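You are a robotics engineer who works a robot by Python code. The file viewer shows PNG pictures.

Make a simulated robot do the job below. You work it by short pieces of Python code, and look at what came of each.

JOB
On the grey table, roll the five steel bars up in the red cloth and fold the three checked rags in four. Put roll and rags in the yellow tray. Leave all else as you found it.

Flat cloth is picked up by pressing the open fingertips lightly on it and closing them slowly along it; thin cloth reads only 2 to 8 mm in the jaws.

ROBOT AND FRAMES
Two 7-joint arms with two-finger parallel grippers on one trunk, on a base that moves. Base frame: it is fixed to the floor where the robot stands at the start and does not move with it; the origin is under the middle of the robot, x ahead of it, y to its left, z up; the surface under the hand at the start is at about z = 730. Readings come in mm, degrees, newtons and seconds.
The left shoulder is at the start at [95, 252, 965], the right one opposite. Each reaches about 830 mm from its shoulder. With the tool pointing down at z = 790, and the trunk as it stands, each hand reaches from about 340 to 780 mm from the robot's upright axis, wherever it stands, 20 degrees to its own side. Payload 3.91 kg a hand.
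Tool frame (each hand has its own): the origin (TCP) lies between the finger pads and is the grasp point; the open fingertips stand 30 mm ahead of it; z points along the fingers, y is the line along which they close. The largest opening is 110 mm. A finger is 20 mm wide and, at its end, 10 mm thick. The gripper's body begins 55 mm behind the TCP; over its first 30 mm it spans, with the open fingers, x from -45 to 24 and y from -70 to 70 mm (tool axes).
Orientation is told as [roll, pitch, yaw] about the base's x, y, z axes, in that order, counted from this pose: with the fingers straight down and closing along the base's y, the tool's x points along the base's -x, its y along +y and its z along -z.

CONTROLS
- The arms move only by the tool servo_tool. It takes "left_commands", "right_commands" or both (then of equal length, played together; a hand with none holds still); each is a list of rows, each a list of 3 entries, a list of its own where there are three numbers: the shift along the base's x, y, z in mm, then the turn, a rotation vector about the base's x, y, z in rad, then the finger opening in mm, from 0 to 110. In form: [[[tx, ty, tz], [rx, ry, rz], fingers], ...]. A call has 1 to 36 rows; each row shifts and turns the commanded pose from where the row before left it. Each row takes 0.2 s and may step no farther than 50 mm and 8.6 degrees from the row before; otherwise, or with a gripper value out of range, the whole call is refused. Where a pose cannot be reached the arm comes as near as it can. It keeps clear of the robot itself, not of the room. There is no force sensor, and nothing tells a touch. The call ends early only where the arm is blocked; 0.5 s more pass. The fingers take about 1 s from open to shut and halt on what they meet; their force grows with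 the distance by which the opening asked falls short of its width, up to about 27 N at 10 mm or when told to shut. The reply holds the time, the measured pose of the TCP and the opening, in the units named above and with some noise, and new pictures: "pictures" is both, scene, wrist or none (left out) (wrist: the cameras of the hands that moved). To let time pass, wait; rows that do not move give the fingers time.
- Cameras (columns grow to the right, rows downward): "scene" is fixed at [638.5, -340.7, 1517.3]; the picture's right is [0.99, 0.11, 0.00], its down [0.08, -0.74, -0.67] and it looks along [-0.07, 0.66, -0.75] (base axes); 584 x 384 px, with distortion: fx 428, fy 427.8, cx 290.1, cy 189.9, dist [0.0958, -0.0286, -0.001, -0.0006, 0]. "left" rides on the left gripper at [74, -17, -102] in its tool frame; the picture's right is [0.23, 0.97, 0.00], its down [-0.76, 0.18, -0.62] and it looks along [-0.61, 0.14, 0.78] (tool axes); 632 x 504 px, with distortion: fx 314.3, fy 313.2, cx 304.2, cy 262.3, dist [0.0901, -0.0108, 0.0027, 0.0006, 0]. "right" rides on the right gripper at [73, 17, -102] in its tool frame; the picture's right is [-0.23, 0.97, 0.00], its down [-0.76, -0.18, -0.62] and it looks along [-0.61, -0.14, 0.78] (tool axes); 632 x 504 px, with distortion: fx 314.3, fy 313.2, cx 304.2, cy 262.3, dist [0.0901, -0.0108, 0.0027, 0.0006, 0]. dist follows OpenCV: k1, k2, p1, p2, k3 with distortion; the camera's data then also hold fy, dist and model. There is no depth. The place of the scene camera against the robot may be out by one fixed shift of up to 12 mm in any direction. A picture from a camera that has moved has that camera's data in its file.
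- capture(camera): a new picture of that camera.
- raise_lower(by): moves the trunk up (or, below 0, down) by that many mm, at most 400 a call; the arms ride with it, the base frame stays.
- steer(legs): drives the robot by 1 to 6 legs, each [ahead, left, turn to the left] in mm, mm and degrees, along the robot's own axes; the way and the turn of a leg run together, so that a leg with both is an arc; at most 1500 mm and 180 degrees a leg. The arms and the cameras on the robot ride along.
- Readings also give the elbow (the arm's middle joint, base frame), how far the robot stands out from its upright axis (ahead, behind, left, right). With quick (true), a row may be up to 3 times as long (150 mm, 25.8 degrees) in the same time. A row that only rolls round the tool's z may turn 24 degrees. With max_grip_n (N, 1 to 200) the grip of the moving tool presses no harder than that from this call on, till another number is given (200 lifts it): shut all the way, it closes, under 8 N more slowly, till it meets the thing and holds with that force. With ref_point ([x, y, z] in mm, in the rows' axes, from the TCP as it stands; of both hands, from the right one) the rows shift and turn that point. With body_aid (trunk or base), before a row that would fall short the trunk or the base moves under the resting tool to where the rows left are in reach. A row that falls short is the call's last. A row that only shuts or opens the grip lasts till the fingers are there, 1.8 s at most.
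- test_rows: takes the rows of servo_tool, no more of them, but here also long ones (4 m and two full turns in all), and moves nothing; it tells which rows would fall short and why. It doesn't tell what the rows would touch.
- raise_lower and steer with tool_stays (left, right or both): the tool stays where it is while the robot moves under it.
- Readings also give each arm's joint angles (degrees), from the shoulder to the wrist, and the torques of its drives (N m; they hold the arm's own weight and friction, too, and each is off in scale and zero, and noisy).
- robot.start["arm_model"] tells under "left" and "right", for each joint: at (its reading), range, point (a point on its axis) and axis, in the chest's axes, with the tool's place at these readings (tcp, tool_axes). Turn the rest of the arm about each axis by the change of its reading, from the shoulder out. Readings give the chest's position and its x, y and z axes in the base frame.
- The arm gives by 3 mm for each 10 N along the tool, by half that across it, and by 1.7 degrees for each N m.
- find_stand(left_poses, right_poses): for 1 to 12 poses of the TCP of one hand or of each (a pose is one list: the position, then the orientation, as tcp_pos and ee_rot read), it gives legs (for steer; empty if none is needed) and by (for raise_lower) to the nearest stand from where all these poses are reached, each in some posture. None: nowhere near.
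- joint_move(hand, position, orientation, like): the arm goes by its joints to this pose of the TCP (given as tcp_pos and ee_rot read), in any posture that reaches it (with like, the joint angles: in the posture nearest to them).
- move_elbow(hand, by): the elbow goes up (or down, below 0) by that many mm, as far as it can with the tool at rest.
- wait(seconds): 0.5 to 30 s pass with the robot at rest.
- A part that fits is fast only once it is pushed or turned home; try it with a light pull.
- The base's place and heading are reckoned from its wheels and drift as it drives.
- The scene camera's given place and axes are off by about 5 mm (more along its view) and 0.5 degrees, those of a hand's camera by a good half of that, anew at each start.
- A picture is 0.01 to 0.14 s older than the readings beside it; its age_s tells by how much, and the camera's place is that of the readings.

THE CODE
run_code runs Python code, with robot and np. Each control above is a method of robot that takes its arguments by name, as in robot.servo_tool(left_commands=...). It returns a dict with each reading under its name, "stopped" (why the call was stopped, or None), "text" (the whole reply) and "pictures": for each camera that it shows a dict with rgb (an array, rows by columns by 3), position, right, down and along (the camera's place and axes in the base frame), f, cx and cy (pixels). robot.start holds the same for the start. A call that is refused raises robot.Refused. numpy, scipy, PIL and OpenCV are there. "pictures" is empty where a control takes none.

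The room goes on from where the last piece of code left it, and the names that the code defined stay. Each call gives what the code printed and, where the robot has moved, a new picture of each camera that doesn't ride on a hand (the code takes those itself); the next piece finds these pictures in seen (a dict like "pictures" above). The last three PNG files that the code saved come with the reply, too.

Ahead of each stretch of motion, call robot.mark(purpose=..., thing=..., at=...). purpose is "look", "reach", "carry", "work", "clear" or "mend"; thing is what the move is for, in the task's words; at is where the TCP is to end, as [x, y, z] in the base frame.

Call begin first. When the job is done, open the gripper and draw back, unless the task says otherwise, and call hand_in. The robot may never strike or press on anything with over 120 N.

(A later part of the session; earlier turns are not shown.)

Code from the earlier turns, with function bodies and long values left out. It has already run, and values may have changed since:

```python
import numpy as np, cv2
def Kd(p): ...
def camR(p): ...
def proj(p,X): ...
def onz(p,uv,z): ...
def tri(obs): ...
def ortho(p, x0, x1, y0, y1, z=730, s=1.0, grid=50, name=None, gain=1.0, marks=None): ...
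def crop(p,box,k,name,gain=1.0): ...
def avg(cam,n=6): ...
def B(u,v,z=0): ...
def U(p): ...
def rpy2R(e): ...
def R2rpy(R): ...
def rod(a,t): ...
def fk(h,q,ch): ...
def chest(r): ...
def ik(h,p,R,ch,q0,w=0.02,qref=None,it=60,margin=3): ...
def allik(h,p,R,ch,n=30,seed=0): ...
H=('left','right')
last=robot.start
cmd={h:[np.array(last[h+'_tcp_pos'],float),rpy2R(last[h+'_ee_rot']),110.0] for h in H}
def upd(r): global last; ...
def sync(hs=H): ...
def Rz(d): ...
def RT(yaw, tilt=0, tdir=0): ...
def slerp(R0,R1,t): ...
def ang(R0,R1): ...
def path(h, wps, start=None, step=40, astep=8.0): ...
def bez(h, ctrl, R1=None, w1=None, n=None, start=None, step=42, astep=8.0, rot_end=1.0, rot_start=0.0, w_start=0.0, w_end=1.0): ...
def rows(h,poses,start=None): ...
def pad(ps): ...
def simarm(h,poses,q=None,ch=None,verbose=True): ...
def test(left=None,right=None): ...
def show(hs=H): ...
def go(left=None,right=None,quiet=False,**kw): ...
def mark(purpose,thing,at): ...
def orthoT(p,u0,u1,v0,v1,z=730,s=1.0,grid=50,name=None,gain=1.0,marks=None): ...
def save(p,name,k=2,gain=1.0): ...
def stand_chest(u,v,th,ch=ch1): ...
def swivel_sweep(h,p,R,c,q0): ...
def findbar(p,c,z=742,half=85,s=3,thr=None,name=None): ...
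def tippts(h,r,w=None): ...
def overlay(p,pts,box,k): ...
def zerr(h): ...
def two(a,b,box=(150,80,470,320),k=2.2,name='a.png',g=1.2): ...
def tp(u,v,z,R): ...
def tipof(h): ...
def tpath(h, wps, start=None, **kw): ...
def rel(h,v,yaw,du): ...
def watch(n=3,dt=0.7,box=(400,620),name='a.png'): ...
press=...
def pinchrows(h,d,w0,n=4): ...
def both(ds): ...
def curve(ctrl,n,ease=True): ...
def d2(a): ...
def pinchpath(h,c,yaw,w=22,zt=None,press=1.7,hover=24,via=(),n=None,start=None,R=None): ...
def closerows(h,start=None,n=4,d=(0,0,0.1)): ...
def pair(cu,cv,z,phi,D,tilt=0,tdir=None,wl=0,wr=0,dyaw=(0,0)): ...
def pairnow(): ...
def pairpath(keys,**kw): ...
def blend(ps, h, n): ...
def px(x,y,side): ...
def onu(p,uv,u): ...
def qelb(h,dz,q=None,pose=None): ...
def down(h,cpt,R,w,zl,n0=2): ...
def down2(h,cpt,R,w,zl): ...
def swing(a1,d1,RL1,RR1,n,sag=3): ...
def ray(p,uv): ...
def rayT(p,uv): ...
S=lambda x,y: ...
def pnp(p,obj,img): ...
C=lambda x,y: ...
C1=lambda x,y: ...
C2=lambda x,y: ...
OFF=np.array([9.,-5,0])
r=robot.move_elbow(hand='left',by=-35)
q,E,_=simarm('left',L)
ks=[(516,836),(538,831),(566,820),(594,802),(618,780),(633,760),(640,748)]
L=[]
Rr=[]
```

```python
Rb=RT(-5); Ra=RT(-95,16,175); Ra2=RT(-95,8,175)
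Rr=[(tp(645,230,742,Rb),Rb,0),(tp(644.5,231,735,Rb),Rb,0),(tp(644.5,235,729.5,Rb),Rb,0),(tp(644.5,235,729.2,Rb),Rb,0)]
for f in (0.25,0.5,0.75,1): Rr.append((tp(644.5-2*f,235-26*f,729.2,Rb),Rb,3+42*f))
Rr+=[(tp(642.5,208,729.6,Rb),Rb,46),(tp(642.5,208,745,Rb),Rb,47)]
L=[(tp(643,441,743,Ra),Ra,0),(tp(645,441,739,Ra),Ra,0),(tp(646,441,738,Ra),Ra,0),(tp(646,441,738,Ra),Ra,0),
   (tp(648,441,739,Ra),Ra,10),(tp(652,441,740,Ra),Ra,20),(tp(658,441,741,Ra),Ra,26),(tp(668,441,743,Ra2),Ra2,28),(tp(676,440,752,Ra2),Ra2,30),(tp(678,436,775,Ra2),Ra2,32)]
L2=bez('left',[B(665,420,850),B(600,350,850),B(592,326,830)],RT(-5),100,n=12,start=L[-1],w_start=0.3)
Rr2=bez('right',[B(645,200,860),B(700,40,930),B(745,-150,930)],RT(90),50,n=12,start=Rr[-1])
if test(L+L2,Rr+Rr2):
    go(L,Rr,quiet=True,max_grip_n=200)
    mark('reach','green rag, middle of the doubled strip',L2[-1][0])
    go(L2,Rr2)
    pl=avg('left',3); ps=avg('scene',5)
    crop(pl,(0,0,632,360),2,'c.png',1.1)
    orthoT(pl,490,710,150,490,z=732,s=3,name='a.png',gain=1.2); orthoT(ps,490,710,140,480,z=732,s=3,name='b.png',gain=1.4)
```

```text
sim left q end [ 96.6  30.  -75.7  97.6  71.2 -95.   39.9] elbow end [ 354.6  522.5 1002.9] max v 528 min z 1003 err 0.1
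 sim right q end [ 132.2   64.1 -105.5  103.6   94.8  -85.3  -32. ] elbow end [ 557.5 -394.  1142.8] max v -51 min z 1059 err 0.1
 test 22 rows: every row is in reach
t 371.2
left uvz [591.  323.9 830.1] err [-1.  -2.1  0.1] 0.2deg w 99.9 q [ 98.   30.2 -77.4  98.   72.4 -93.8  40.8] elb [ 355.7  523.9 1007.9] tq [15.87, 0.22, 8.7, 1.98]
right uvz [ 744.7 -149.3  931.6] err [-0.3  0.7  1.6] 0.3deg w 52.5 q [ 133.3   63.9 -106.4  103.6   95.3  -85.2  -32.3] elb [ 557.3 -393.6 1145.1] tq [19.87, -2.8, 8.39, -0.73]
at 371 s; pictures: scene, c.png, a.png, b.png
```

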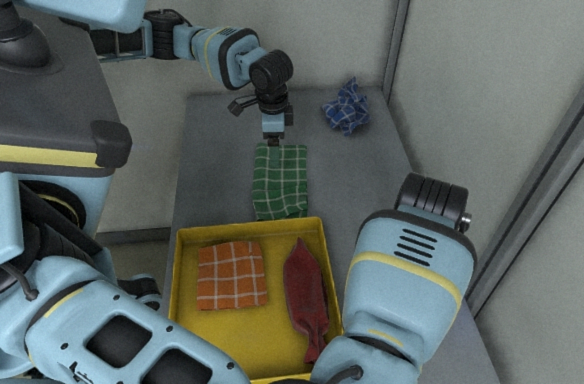

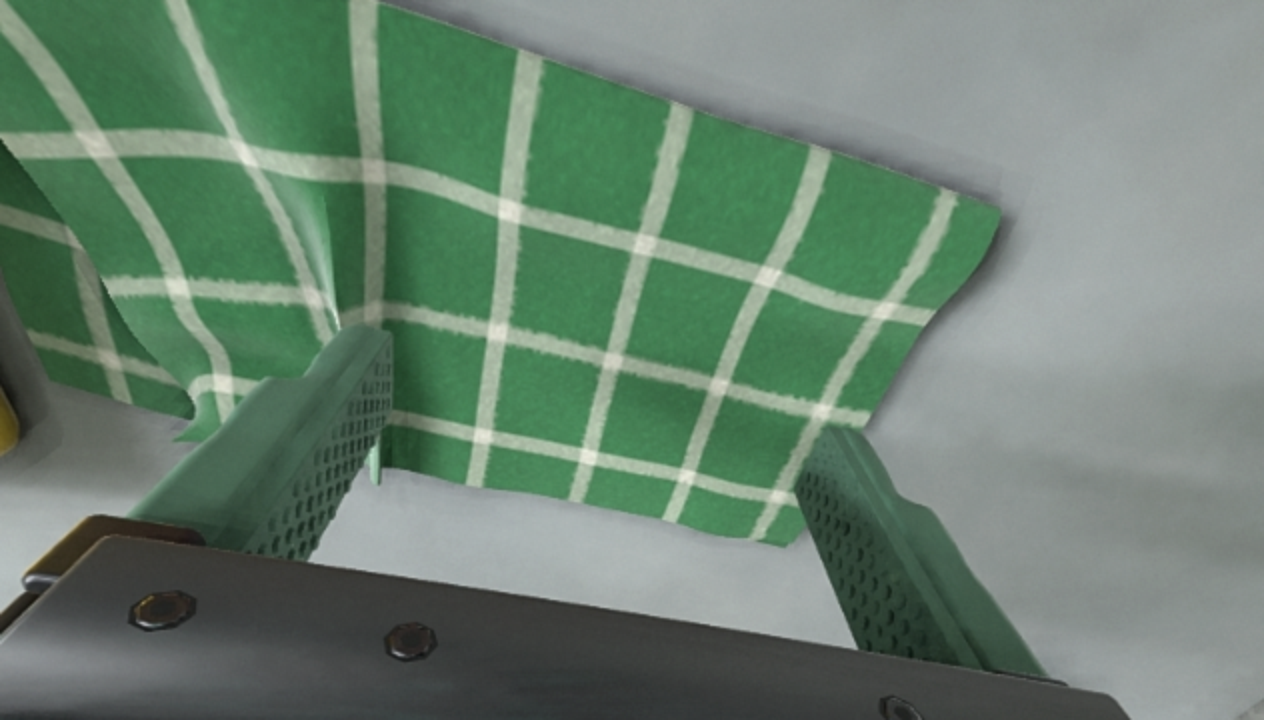

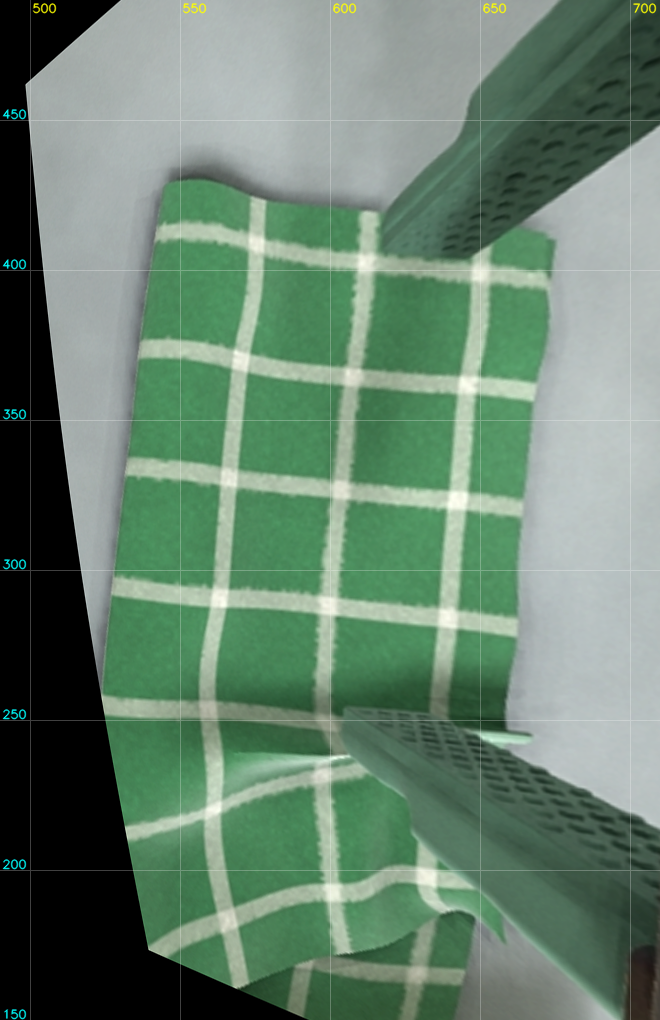

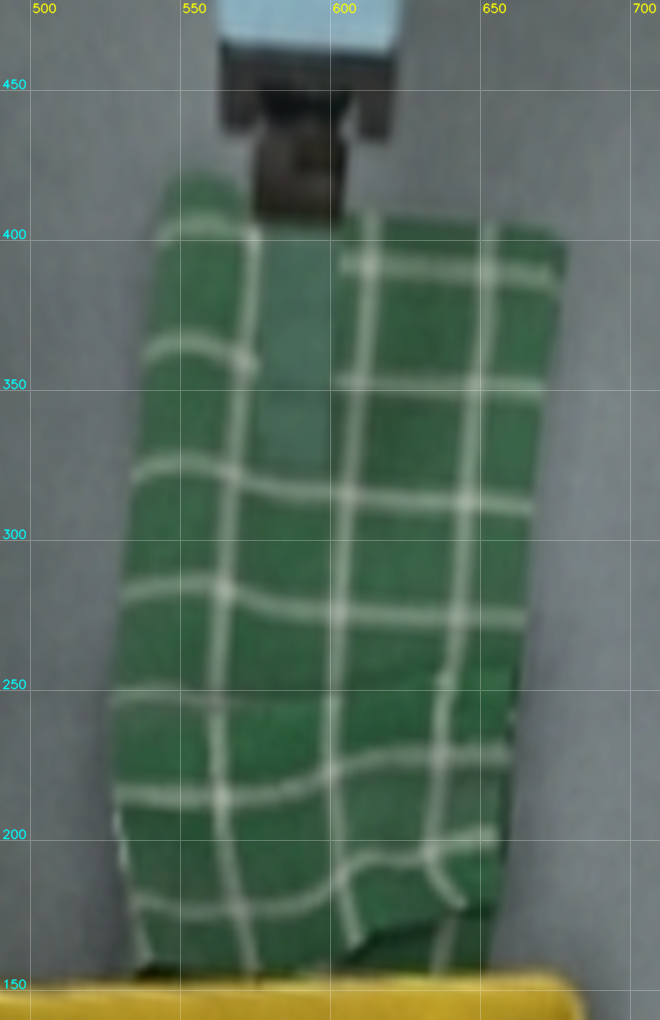

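```python
R=RT(-5)
L=bez('left',[tp(628,300,780,R),tp(632,285,742,R),tp(630,268,734.5,R)],R,0,n=5)
L+=path('left',[(tp(623,175,734.5,R),R,0,5),(tp(622,160,738,R),R,0,1)],start=L[-1])
L2=bez('left',[tp(620,160,775,R),tp(600,230,805,R),tp(590,284,790,R)],R,100,n=6,start=L[-1],w_start=0.25)
mark('mend','green rag, smooth the ruck',L[-1][0])
if test(L+L2):
    go(L,quiet=True); mark('reach','green rag, middle of the doubled strip',L2[-1][0]); go(L2)
    pl=avg('left',3); ps=avg('scene',5)
    crop(pl,(0,0,632,360),2,'c.png',1.1)
    orthoT(pl,490,710,130,450,z=732,s=3,name='a.png',gain=1.2); orthoT(ps,490,710,130,450,z=732,s=3,name='b.png',gain=1.4)
```

```text
sim left q end [ 96.6  25.3 -78.1  97.9  70.2 -94.5  45.2] elbow end [371.9 502.  996.2] max v 511 min z 970 err 0.0
 test 17 rows: every row is in reach
t 375.6
left uvz [588.5 281.9 819.9] err [-1.5 -2.1 -0.1] 0.2deg w 99.9 q [ 96.4  25.4 -78.2  98.2  70.1 -94.2  45.5] elb [371.5 501.5 995.9] tq [15.86, -1.06, 8.44, 1.98]
at 376 s; pictures: scene, c.png, a.png, b.png
```

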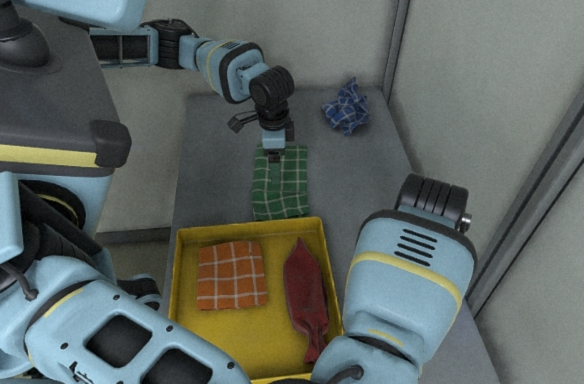

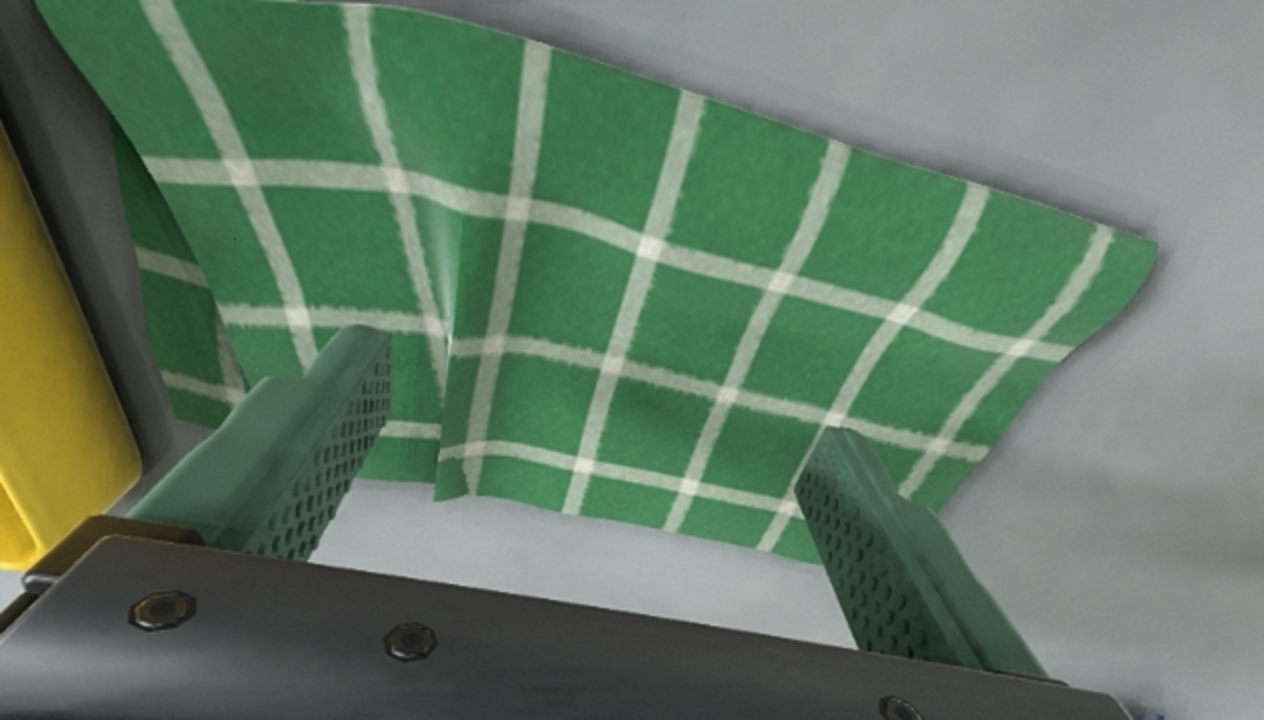

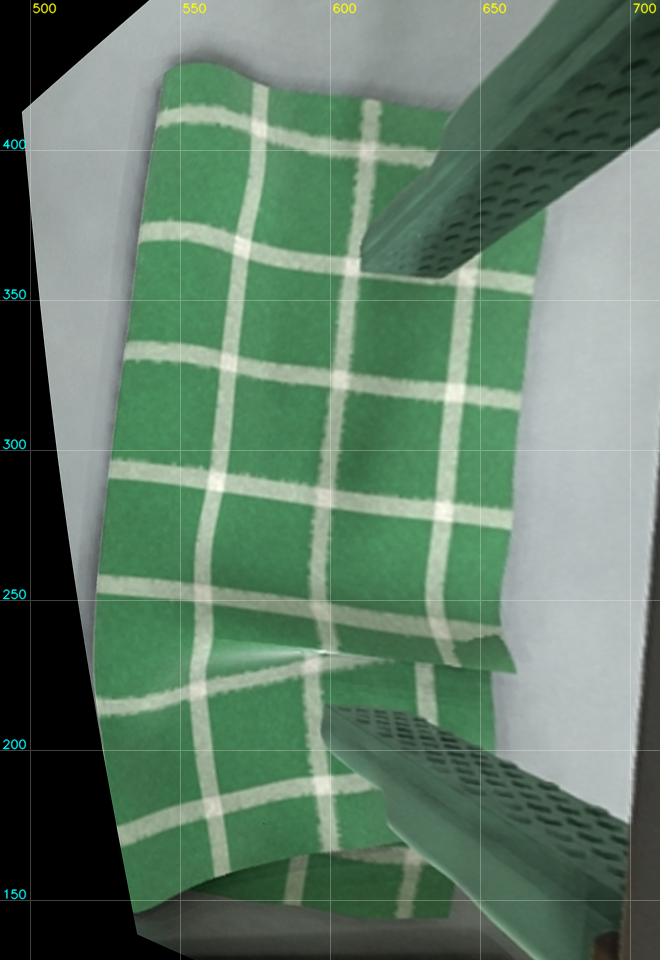

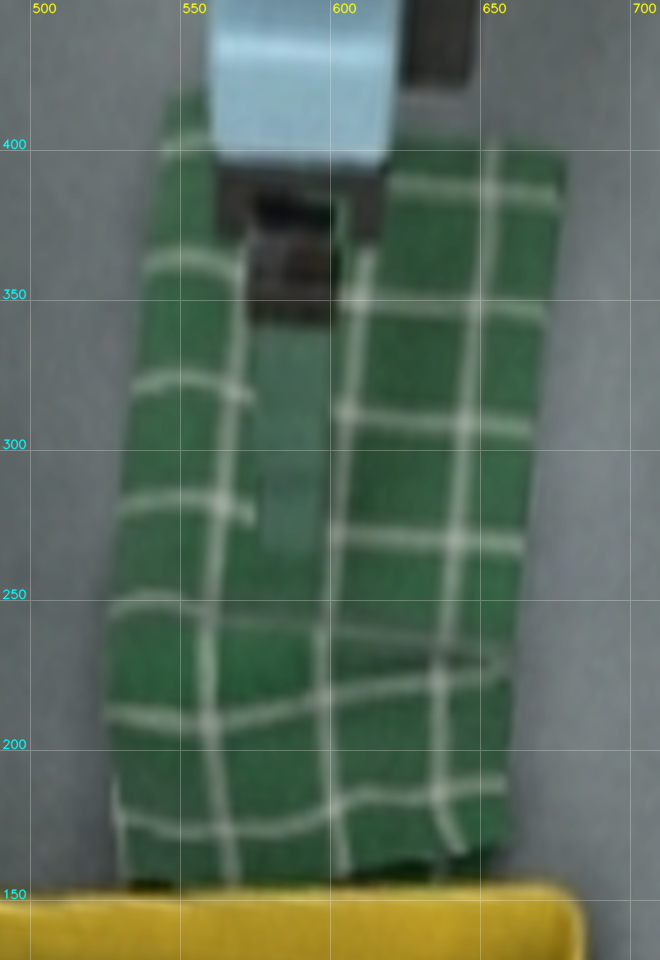

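```python
Ra=RT(-5); Rb=RT(85)
L=bez('left',[tp(615,340,790,Ra),tp(640,366,775,Ra),tp(640,366,750,Ra)],Ra,0,n=8)
Rr=bez('right',[B(700,40,930),tp(648,188,850,Rb),tp(647,188,750,Rb)],Rb,0,n=10)
L=[L[0]]*0+L+[L[-1]]*(len(Rr)-len(L))
L+=path('left',[(None,None,0,1),(tp(640,366,737,Ra),Ra,0,1),(tp(640,366,728.6,Ra),Ra,0,1),(None,None,0,1)],start=L[-1])
Rr+=path('right',[(None,None,0,1),(tp(647,188,737,Rb),Rb,0,1),(tp(647,188,729.6,Rb),Rb,0,1),(None,None,0,1)],start=Rr[-1])
mark('mend','green rag, draw out the pleat',Rr[-1][0])
if test(L,Rr):
    go(L,Rr); print(zerr('left'),zerr('right'))
    go(right=path('right',[(cmd['right'][0]+B(-3,-31,0),None,0,4),(None,None,0,1)]))
    pl=avg('left',3); pr=avg('right',3)
    two(pl,pr,box=(0,0,632,340),k=1.4,name='c.png',g=1.2)
    orthoT(pr,520,700,110,260,z=732,s=4,name='b.png',gain=1.2)
```

```text
sim left q end [ 94.3  25.8 -79.2  78.1  68.4 -85.1  26.6] elbow end [365.4 502.1 985.8] max v 515 min z 986 err 0.1
 sim right q end [ 112.9    9.7 -110.3   80.    87.6  -68.     6.3] elbow end [ 623.3  -97.  1065.8] max v -97 min z 1066 err 0.1
 test 14 rows: every row is in reach
t 378.5
left uvz [639.  364.1 760.4] err [-1.  -1.9  1.8] 0.3deg w 0.0 q [ 93.7  25.7 -78.1  78.3  68.  -85.7  26.5] elb [364.5 501.8 984.2] tq [15.1, -0.7, 6.53, 2.2]
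right uvz [647.2 188.2 761.2] err [0.2 0.2 1.6] 0.3deg w 0.0 q [ 112.4   10.  -109.4   80.    87.   -68.5    5.9] elb [ 622.7  -99.  1064. ] tq [25.27, -0.74, 8.33, 0.36]
1.7999999999999545 1.6000000000000227
t 379.7
right uvz [643.9 157.4 761. ] err [-0.1  0.4  1.4] 0.4deg w 0.0 q [ 113.    15.4 -110.    87.1   85.   -68.     8. ] elb [ 629.9 -128.9 1067.1] tq [24.48, -0.23, 7.77, 0.62]
at 380 s; pictures: scene, c.png, b.png
```

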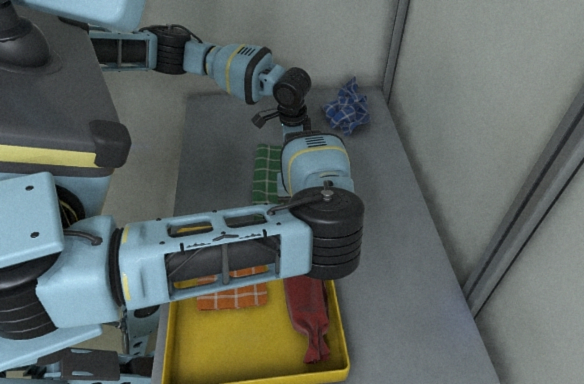

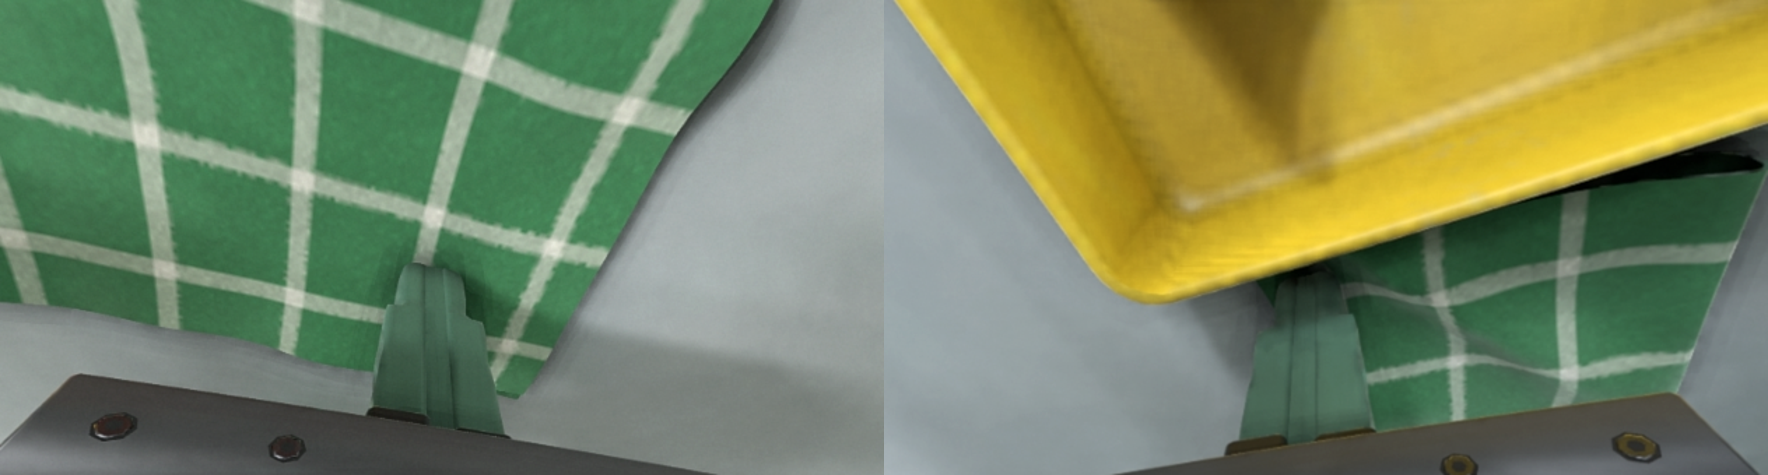

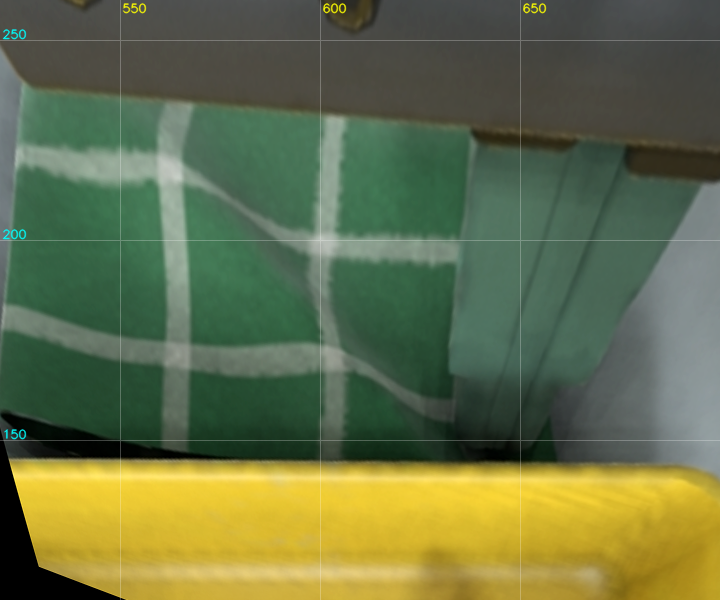

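```python
Rr=path('right',[(cmd['right'][0]+[0,0,14],None,0,1)]); Rr+=bez('right',[B(646,157,870),B(700,20,930),B(745,-150,930)],RT(90),50,n=9,start=Rr[-1])
L=path('left',[(cmd['left'][0]+[0,0,14],None,0,1)]); L+=bez('left',[tp(635,355,785,Ra),tp(605,310,795,Ra),tp(592,284,785,Ra)],RT(-6),100,n=9,start=L[-1],w_start=0.2)
mark('reach','green rag, middle of the doubled strip',L[-1][0])
if test(L,Rr):
    go(L,Rr)
    pl=avg('left',3); ps=avg('scene',5)
    crop(pl,(0,0,632,360),2,'c.png',1.1)
    orthoT(pl,490,710,130,450,z=732,s=3,name='a.png',gain=1.2); orthoT(ps,490,710,130,450,z=732,s=3,name='b.png',gain=1.4)
```

```text
sim left q end [ 95.5  24.9 -77.7  96.9  69.3 -94.3  43.4] elbow end [370.9 499.  992.6] max v 509 min z 990 err 0.0
 sim right q end [ 132.6   63.9 -106.   103.5   95.   -85.1  -32. ] elbow end [ 557.3 -393.8 1144. ] max v -131 min z 1075 err 0.0
 test 10 rows: every row is in reach
t 382.3
left uvz [590.9 282.4 815.2] err [-1.1 -1.6  0.2] 0.2deg w 100.5 q [ 96.4  25.  -78.6  97.4  69.8 -94.   44.5] elb [372.2 500.1 995.1] tq [15.33, -0.46, 8.81, 2.13]
right uvz [ 745.4 -149.   931.3] err [0.4 1.  1.3] 0.2deg w 50.4 q [ 133.8   63.9 -107.1  103.5   95.6  -84.8  -32.3] elb [ 557.4 -393.7 1144.8] tq [19.17, -2.99, 8.64, -0.79]
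at 382 s; pictures: scene, c.png, a.png, b.png
```

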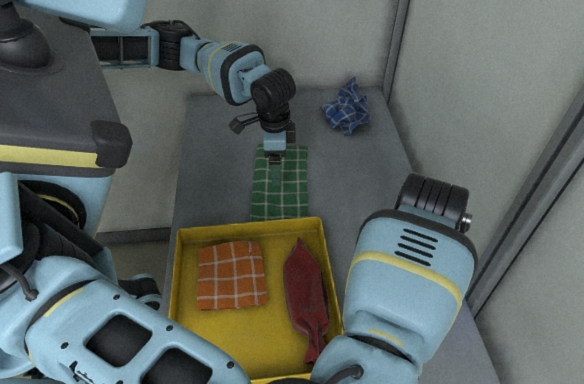

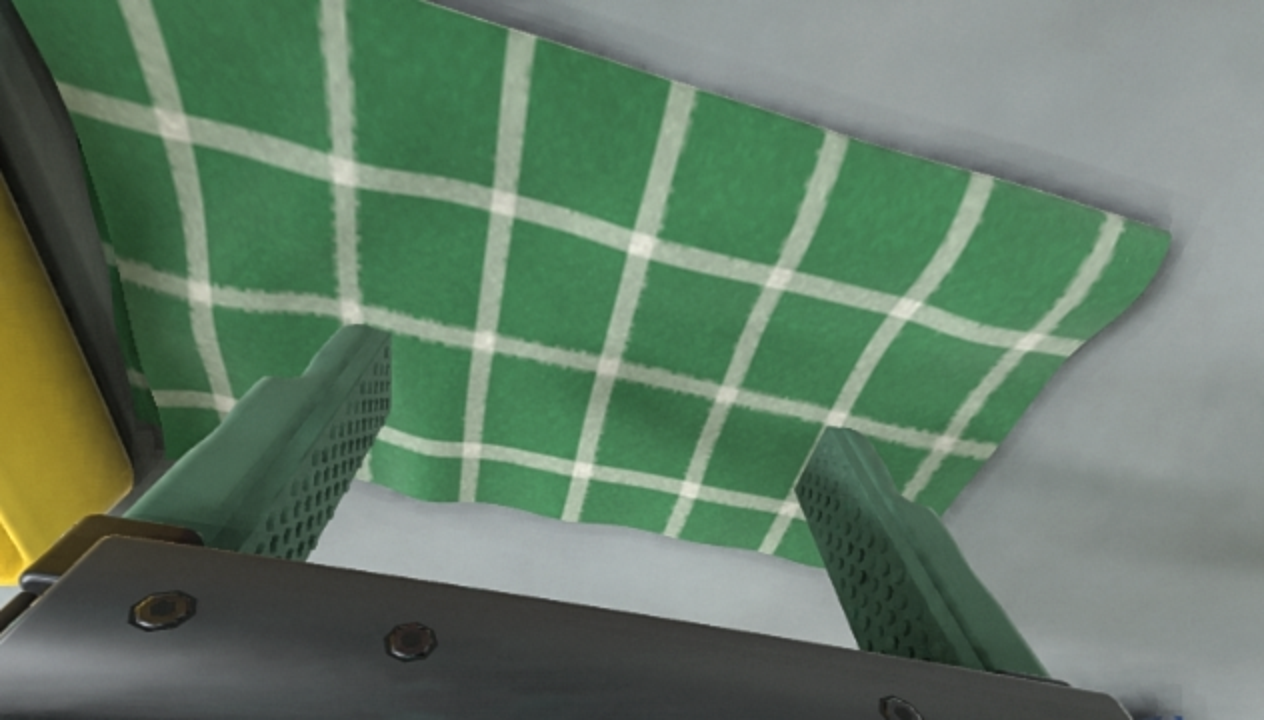

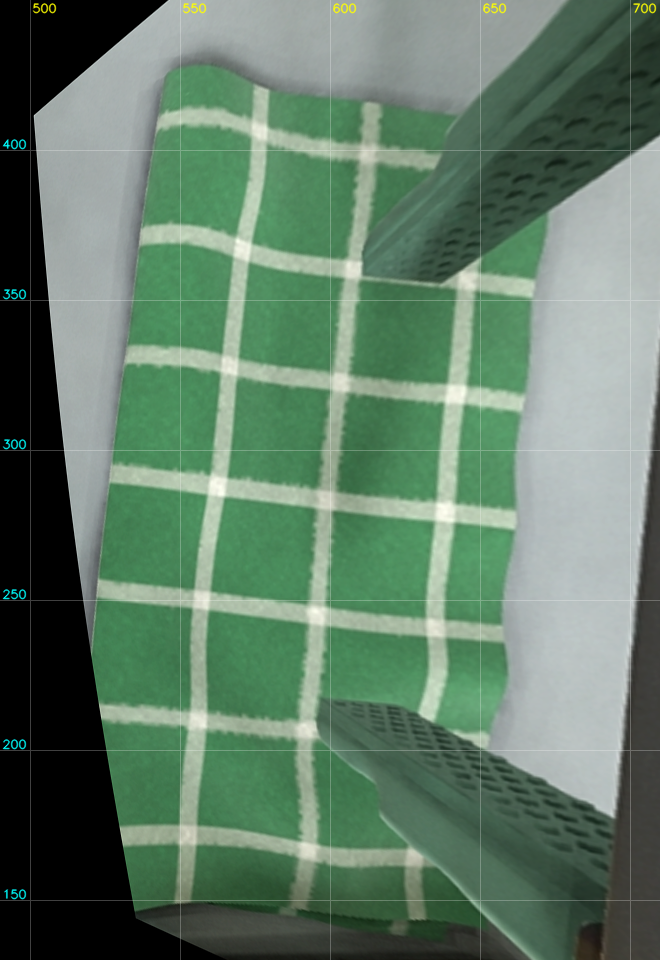

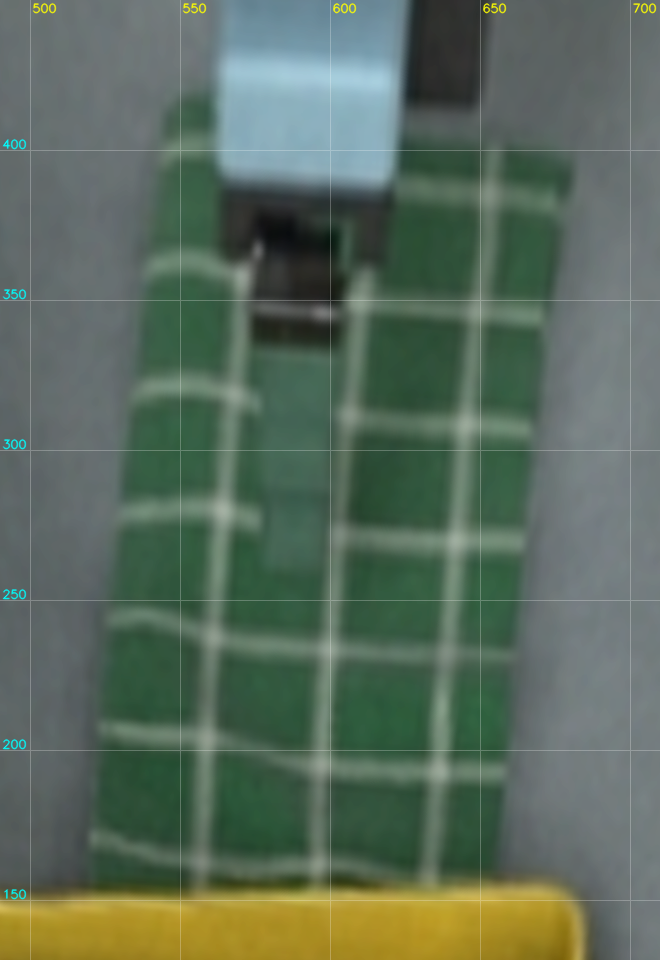

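```python
R=RT(-5.7); cpt=(599,286.5)
P=path('left',[(tp(*cpt,756,R),R,100,1),(None,None,100,1),(tp(*cpt,738,R),R,100,1),(tp(*cpt,729.2,R),R,100,1),(None,None,100,1)])
go(P); press(['left'])
mark('work','green rag, second fold',cmd['left'][0])
go(closerows('left',n=11,d=B(-11.5,1.1,-0.3)))
pl=avg('left',3); crop(pl,(60,20,580,330),2.2,'a.png',1.1)
ps=avg('scene',4); crop(ps,(220,100,350,240),6,'b.png',1.3)
```

```text
t 383.5
left uvz [598.5 284.1 760.7] err [-0.5 -2.4  1.5] 0.1deg w 100.5 q [ 92.   23.5 -80.7  91.5  65.3 -88.5  41. ] elb [368.2 489.8 970. ] tq [13.95, -0.18, 7.19, 2.55]
t 386.1
left uvz [587.4 285.  760.3] err [-0.1 -2.6  1.4] 0.3deg w 14.1 q [ 91.3  25.  -80.6  94.4  64.9 -88.8  42.4] elb [361.4 496.4 968. ] tq [13.99, -0.92, 7.05, 1.78]
at 386 s; pictures: scene, a.png, b.png
```

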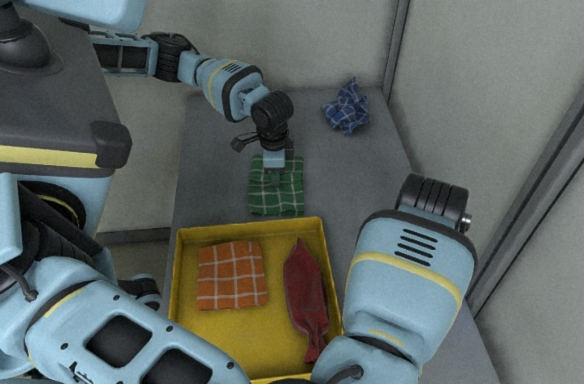

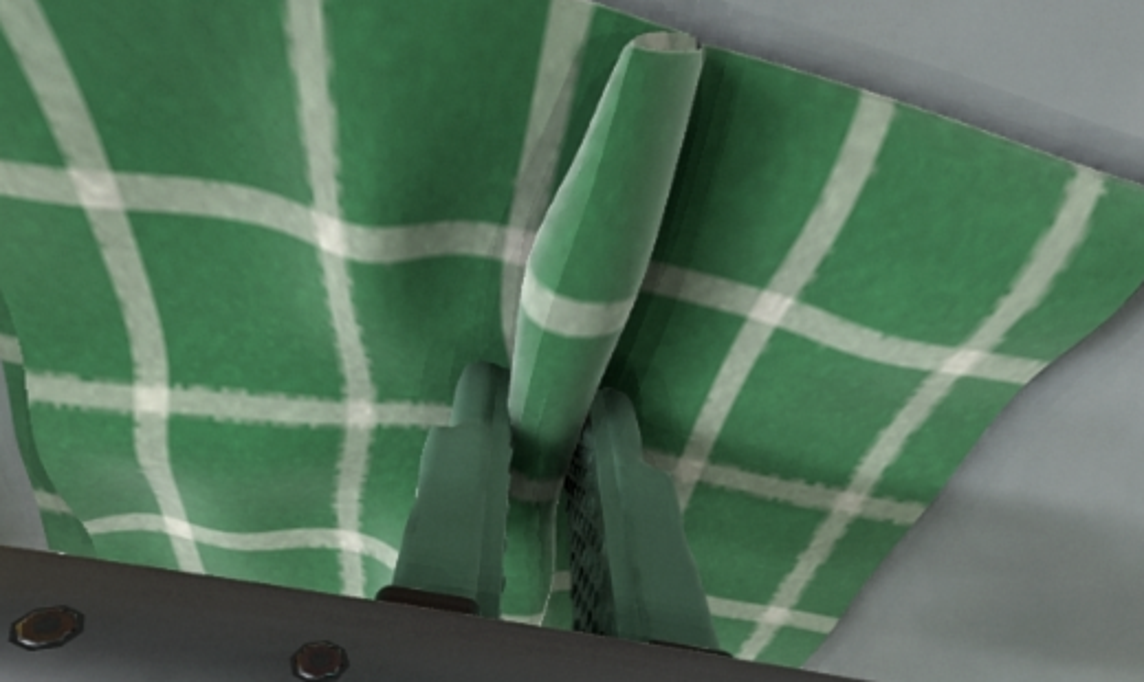

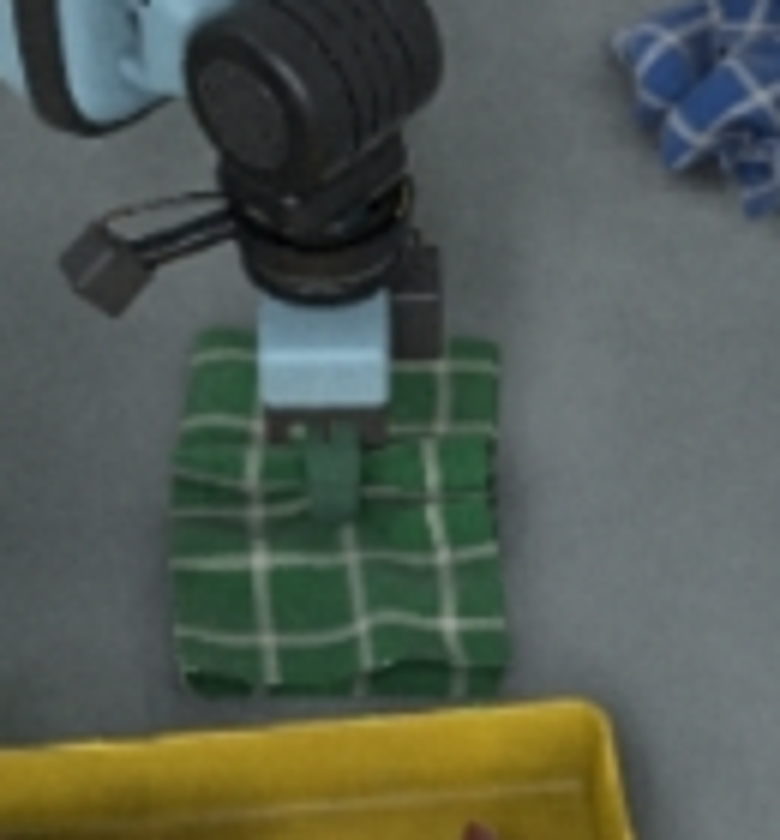

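```python
t0=tipof('left'); R0=cmd['left'][1]
P=tpath('left',[(t0[0],t0[1],740,R0,0,1),(t0[0],t0[1],758,R0,0,1),(t0[0],t0[1],780,R0,0,1)])
go(P)
pl=avg('left',3); crop(pl,(60,20,580,330),2.2,'a.png',1.1)
ps=avg('scene',4); crop(ps,(220,100,350,240),6,'b.png',1.3)
```

```text
t 387.2
left uvz [587.1 285.8 810.6] err [-0.4 -1.8  0.6] 0.2deg w 14.1 q [ 95.4  25.9 -78.5  98.1  69.3 -93.4  44.3] elb [367.7 503.2 992. ] tq [15.54, -1.1, 8.23, 1.98]
at 387 s; pictures: scene, a.png, b.png
```

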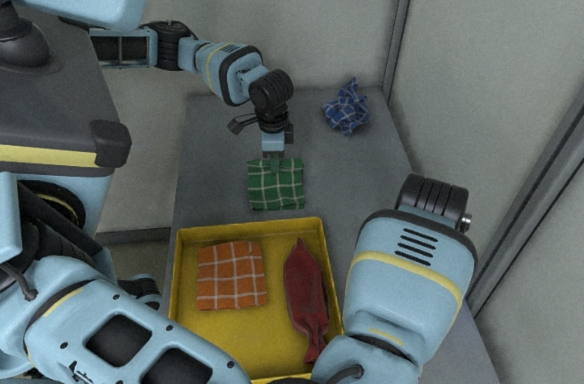

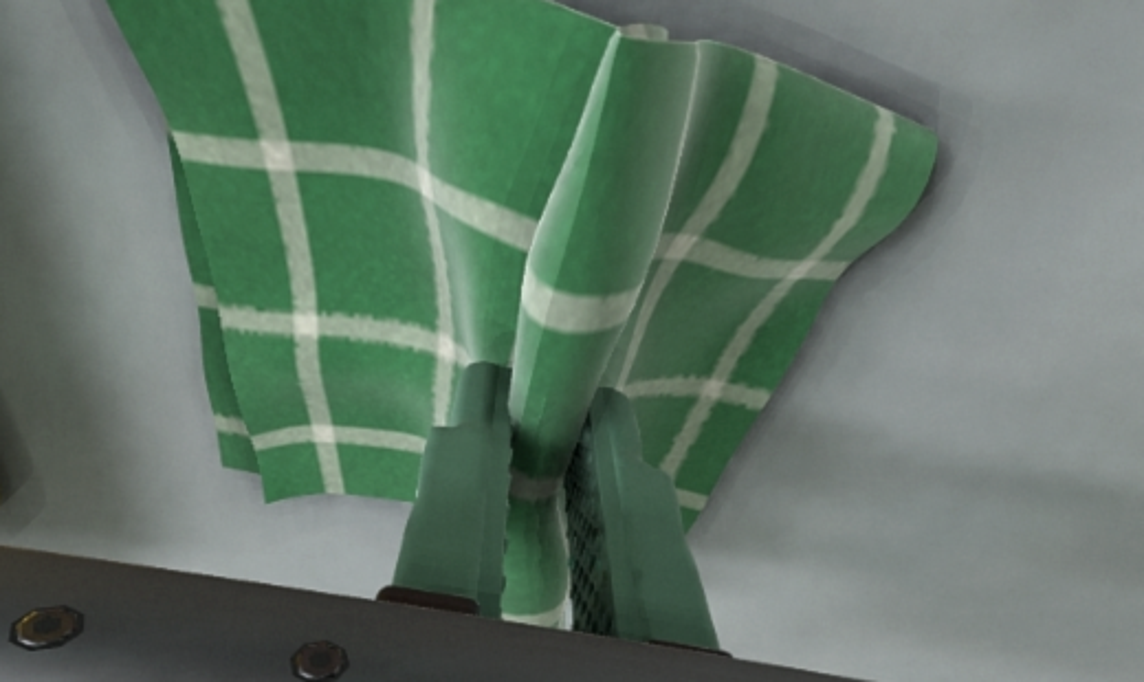

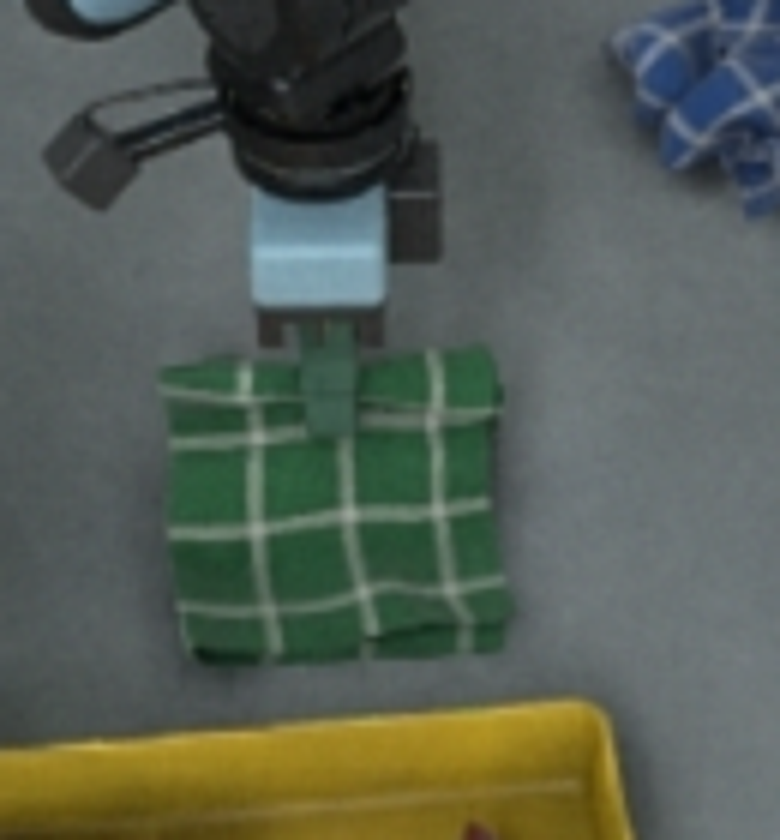

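```python
P=tpath('left',[(t0[0],t0[1],808,R0,0,1),(t0[0]-1,t0[1]-3,838,R0,0,1),(t0[0]-4,t0[1]-14,868,R0,0,1)])
Rt=RT(0,15,-90)
P+=bez('left',[tp(572,235,908,RT(-4)),tp(510,110,920,RT(-2,5,-90)),tp(474,-40,915,RT(0,10,-90)),tp(470,-165,900,Rt),tp(470,-174,866,Rt)],Rt,0,n=15,start=P[-1],rot_start=0.1)
mark('carry','green rag to the yellow tray',P[-1][0])
print([ (U(p)+30*U(R[:,2])).round(0).tolist() for p,R,w in P])
if test(P):
    go(P,max_grip_n=16)
    pl=avg('left',2); crop(pl,(0,0,632,360),2,'a.png',1.0)
    ps=avg('scene',3); crop(ps,(150,220,330,384),5.5,'b.png',1.3)
```

```text
[[588.0, 288.0, 808.0], [586.0, 285.0, 838.0], [583.0, 274.0, 868.0], [575.0, 250.0, 888.0], [564.0, 222.0, 902.0], [551.0, 193.0, 911.0], [537.0, 164.0, 915.0], [523.0, 133.0, 917.0], [512.0, 102.0, 918.0], [501.0, 71.0, 918.0], [493.0, 39.0, 918.0], [486.0, 7.0, 916.0], [480.0, -26.0, 914.0], [475.0, -58.0, 912.0], [472.0, -91.0, 909.0], [471.0, -124.0, 904.0], [470.0, -154.0, 891.0], [470.0, -174.0, 866.0]]
 sim left q end [123.2 -22.5 -99.8  84.6  92.8 -65.  105.4] elbow end [ 465.   247.8 1127.9] max v 507 min z 1005 err 139.3
 test 18 rows: left hand would fall short: row 15, 16, 17, 18 (row 15: the arm would meet the robot's body; short by 33.0 mm and 1.0 degrees; no clear posture reaches the last pose from here; it does with the base 0.0 mm ahead and -100.0 to the left; it does with the tool turned by [-29.0, -6.0, 0.0] degrees about the base axes; with body_aid the robot looks for a place from which the rows are in reach)
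at 387 s; pictures: scene
```

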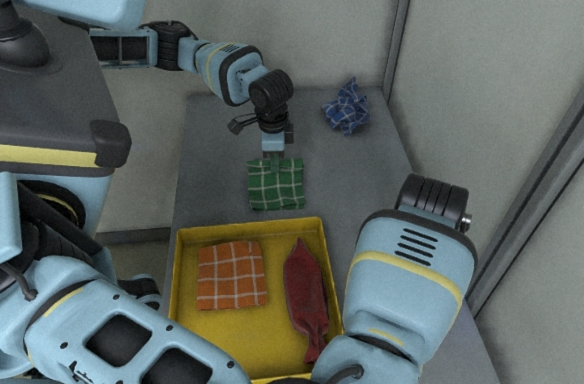

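```python
P=P[:3]; Rt=RT(0,36,-90)
P+=bez('left',[tp(572,235,908,RT(-4)),tp(510,110,922,RT(-2,10,-90)),tp(474,-30,918,RT(0,24,-90)),tp(470,-135,900,Rt),tp(470,-150,868,Rt)],Rt,0,n=14,start=P[-1],rot_start=0.15,rot_end=0.9)
if test(P):
    go(P,max_grip_n=16)
    pl=avg('left',2); crop(pl,(0,0,632,360),2,'a.png',1.0)
    ps=avg('scene',3); crop(ps,(150,220,330,384),5.5,'b.png',1.3)
```

```text
sim left q end [ 86.9 -16.2 -80.3  98.1  62.3 -75.   86.7] elbow end [426.3 269.4 950.1] max v 507 min z 950 err 0.0
 test 17 rows: every row is in reach
t 391.3
left uvz [ 469.7 -135.   892.9] err [-0.3 -2.6  0.6] 0.0deg w 14.4 q [ 93.3 -15.9 -84.5  97.7  66.7 -69.   89.7] elb [441.1 276.7 979. ] tq [10.6, -5.71, 8.63, 3.12]
at 392 s; pictures: scene, a.png, b.png
```

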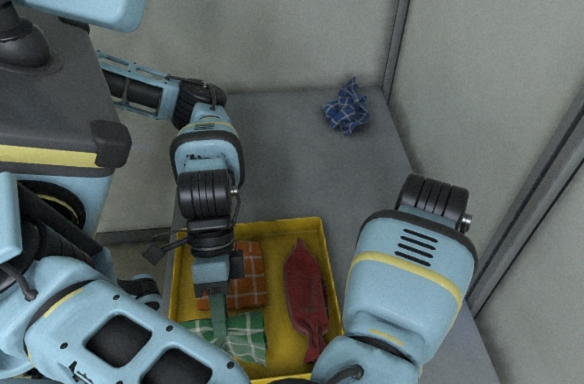

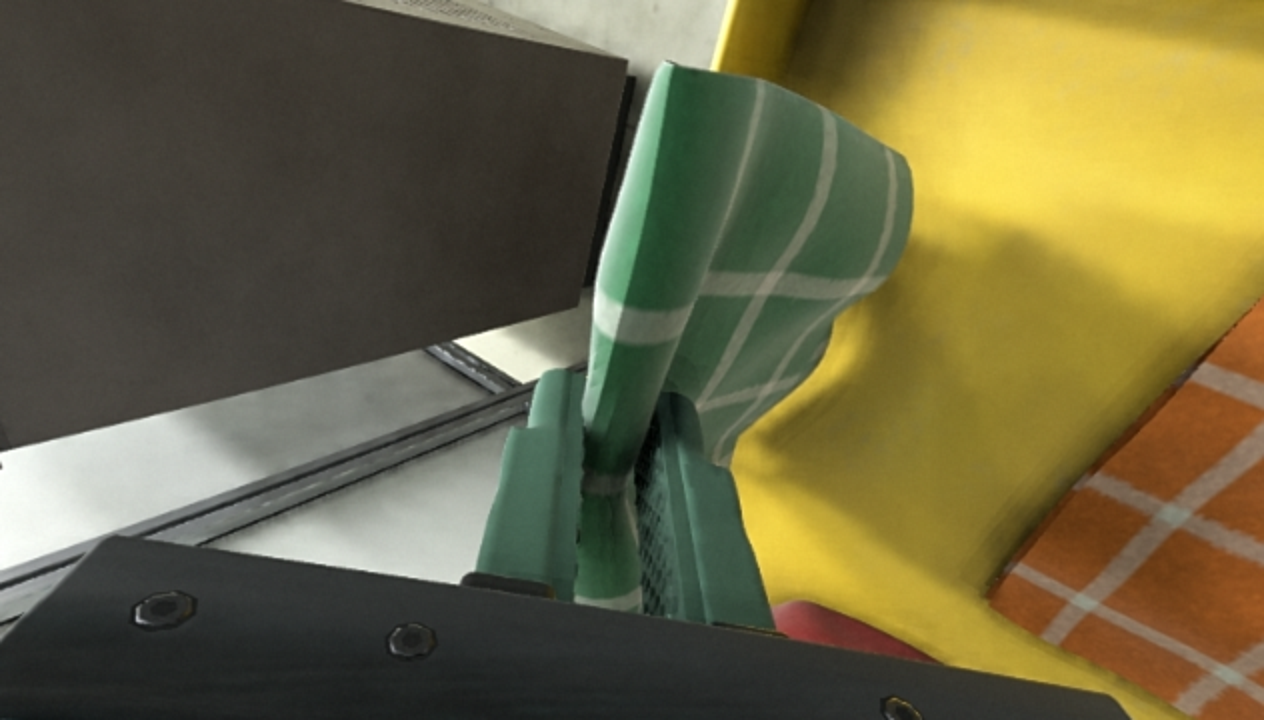

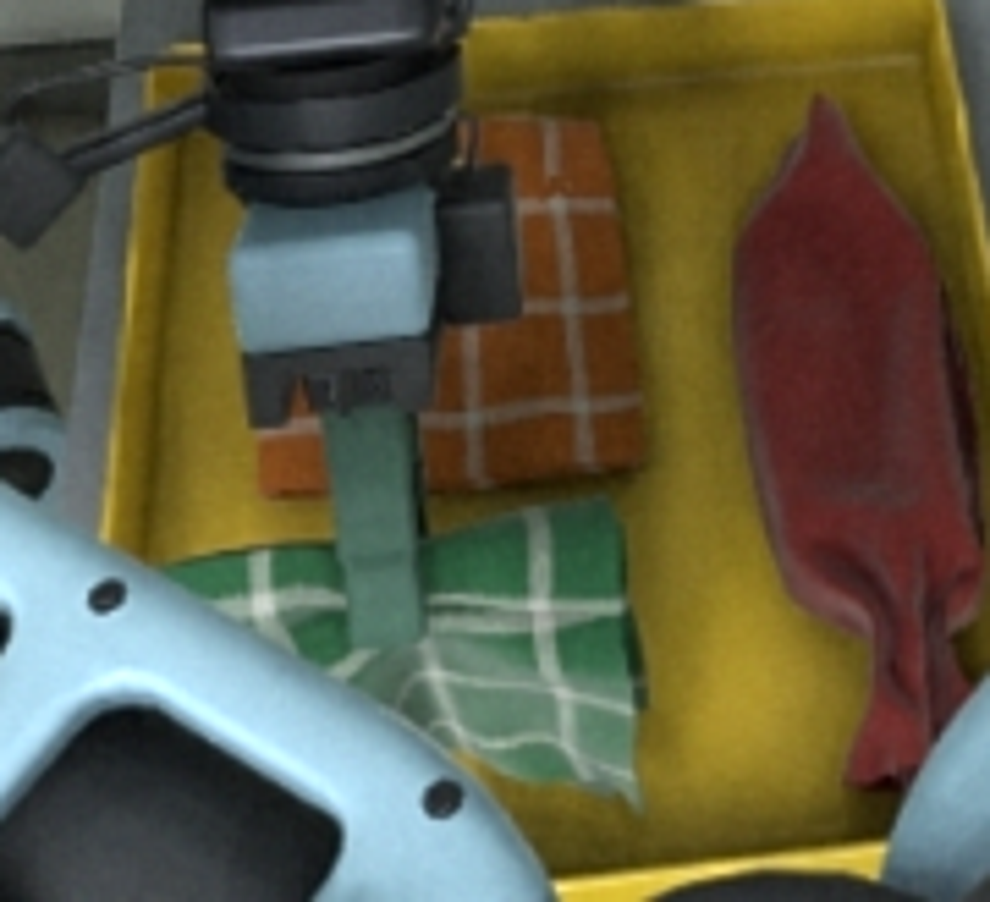

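```python
print(tipof('left'),tipof('right'),cmd['left'][2],last['left_gripper'] if 'left_gripper' in last else '')
show(H)
pl=avg('left',3); crop(pl,(250,10,480,330),3.4,'a.png',1.2)
ps=avg('scene',5); crop(ps,(165,280,285,384),8,'b.png',1.4)
t=tipof('left')
for du in (-65,0,65):
    for dv,dz in ((0,-85),(-30,-100),(20,-82)):
        print(du,dv,dz,((proj(pl,B(t[0]+du,t[1]+dv,t[2]+dz))-[250,10])*3.4).round(0),((proj(ps,B(t[0]+du-3,t[1]+dv-12,t[2]+dz))-[165,280])*8).round(0))
```

```text
[ 470. -150.  868.] [ 745. -150.  900.] 0.0 
left uvz [ 469.7 -135.   892.9] err [-0.3 -2.6  0.6] 0.0deg w 14.4 q [ 93.3 -15.9 -84.5  97.7  66.7 -69.   89.7] elb [441.1 276.7 979. ] tq [10.6, -5.71, 8.63, 3.12]
right uvz [ 745.2 -149.2  931.2] err [0.2 0.8 1.2] 0.2deg w 50.4 q [ 133.7   63.8 -107.1  103.5   95.5  -84.7  -32.2] elb [ 557.2 -392.7 1146. ] tq [19.26, -2.42, 8.58, -0.74]
-65 0 -85 [605. 185.] [131. 606.]
-65 -30 -100 [472. 138.] [130. 782.]
-65 20 -82 [725. 222.] [137. 506.]
0 0 -85 [441. 576.] [443. 575.]
0 -30 -100 [349. 503.] [447. 748.]
0 20 -82 [528. 623.] [444. 476.]
65 0 -85 [337. 831.] [750. 546.]
65 -30 -100 [266. 750.] [758. 718.]
65 20 -82 [405. 880.] [746. 448.]
at 392 s; pictures: a.png, b.png
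```

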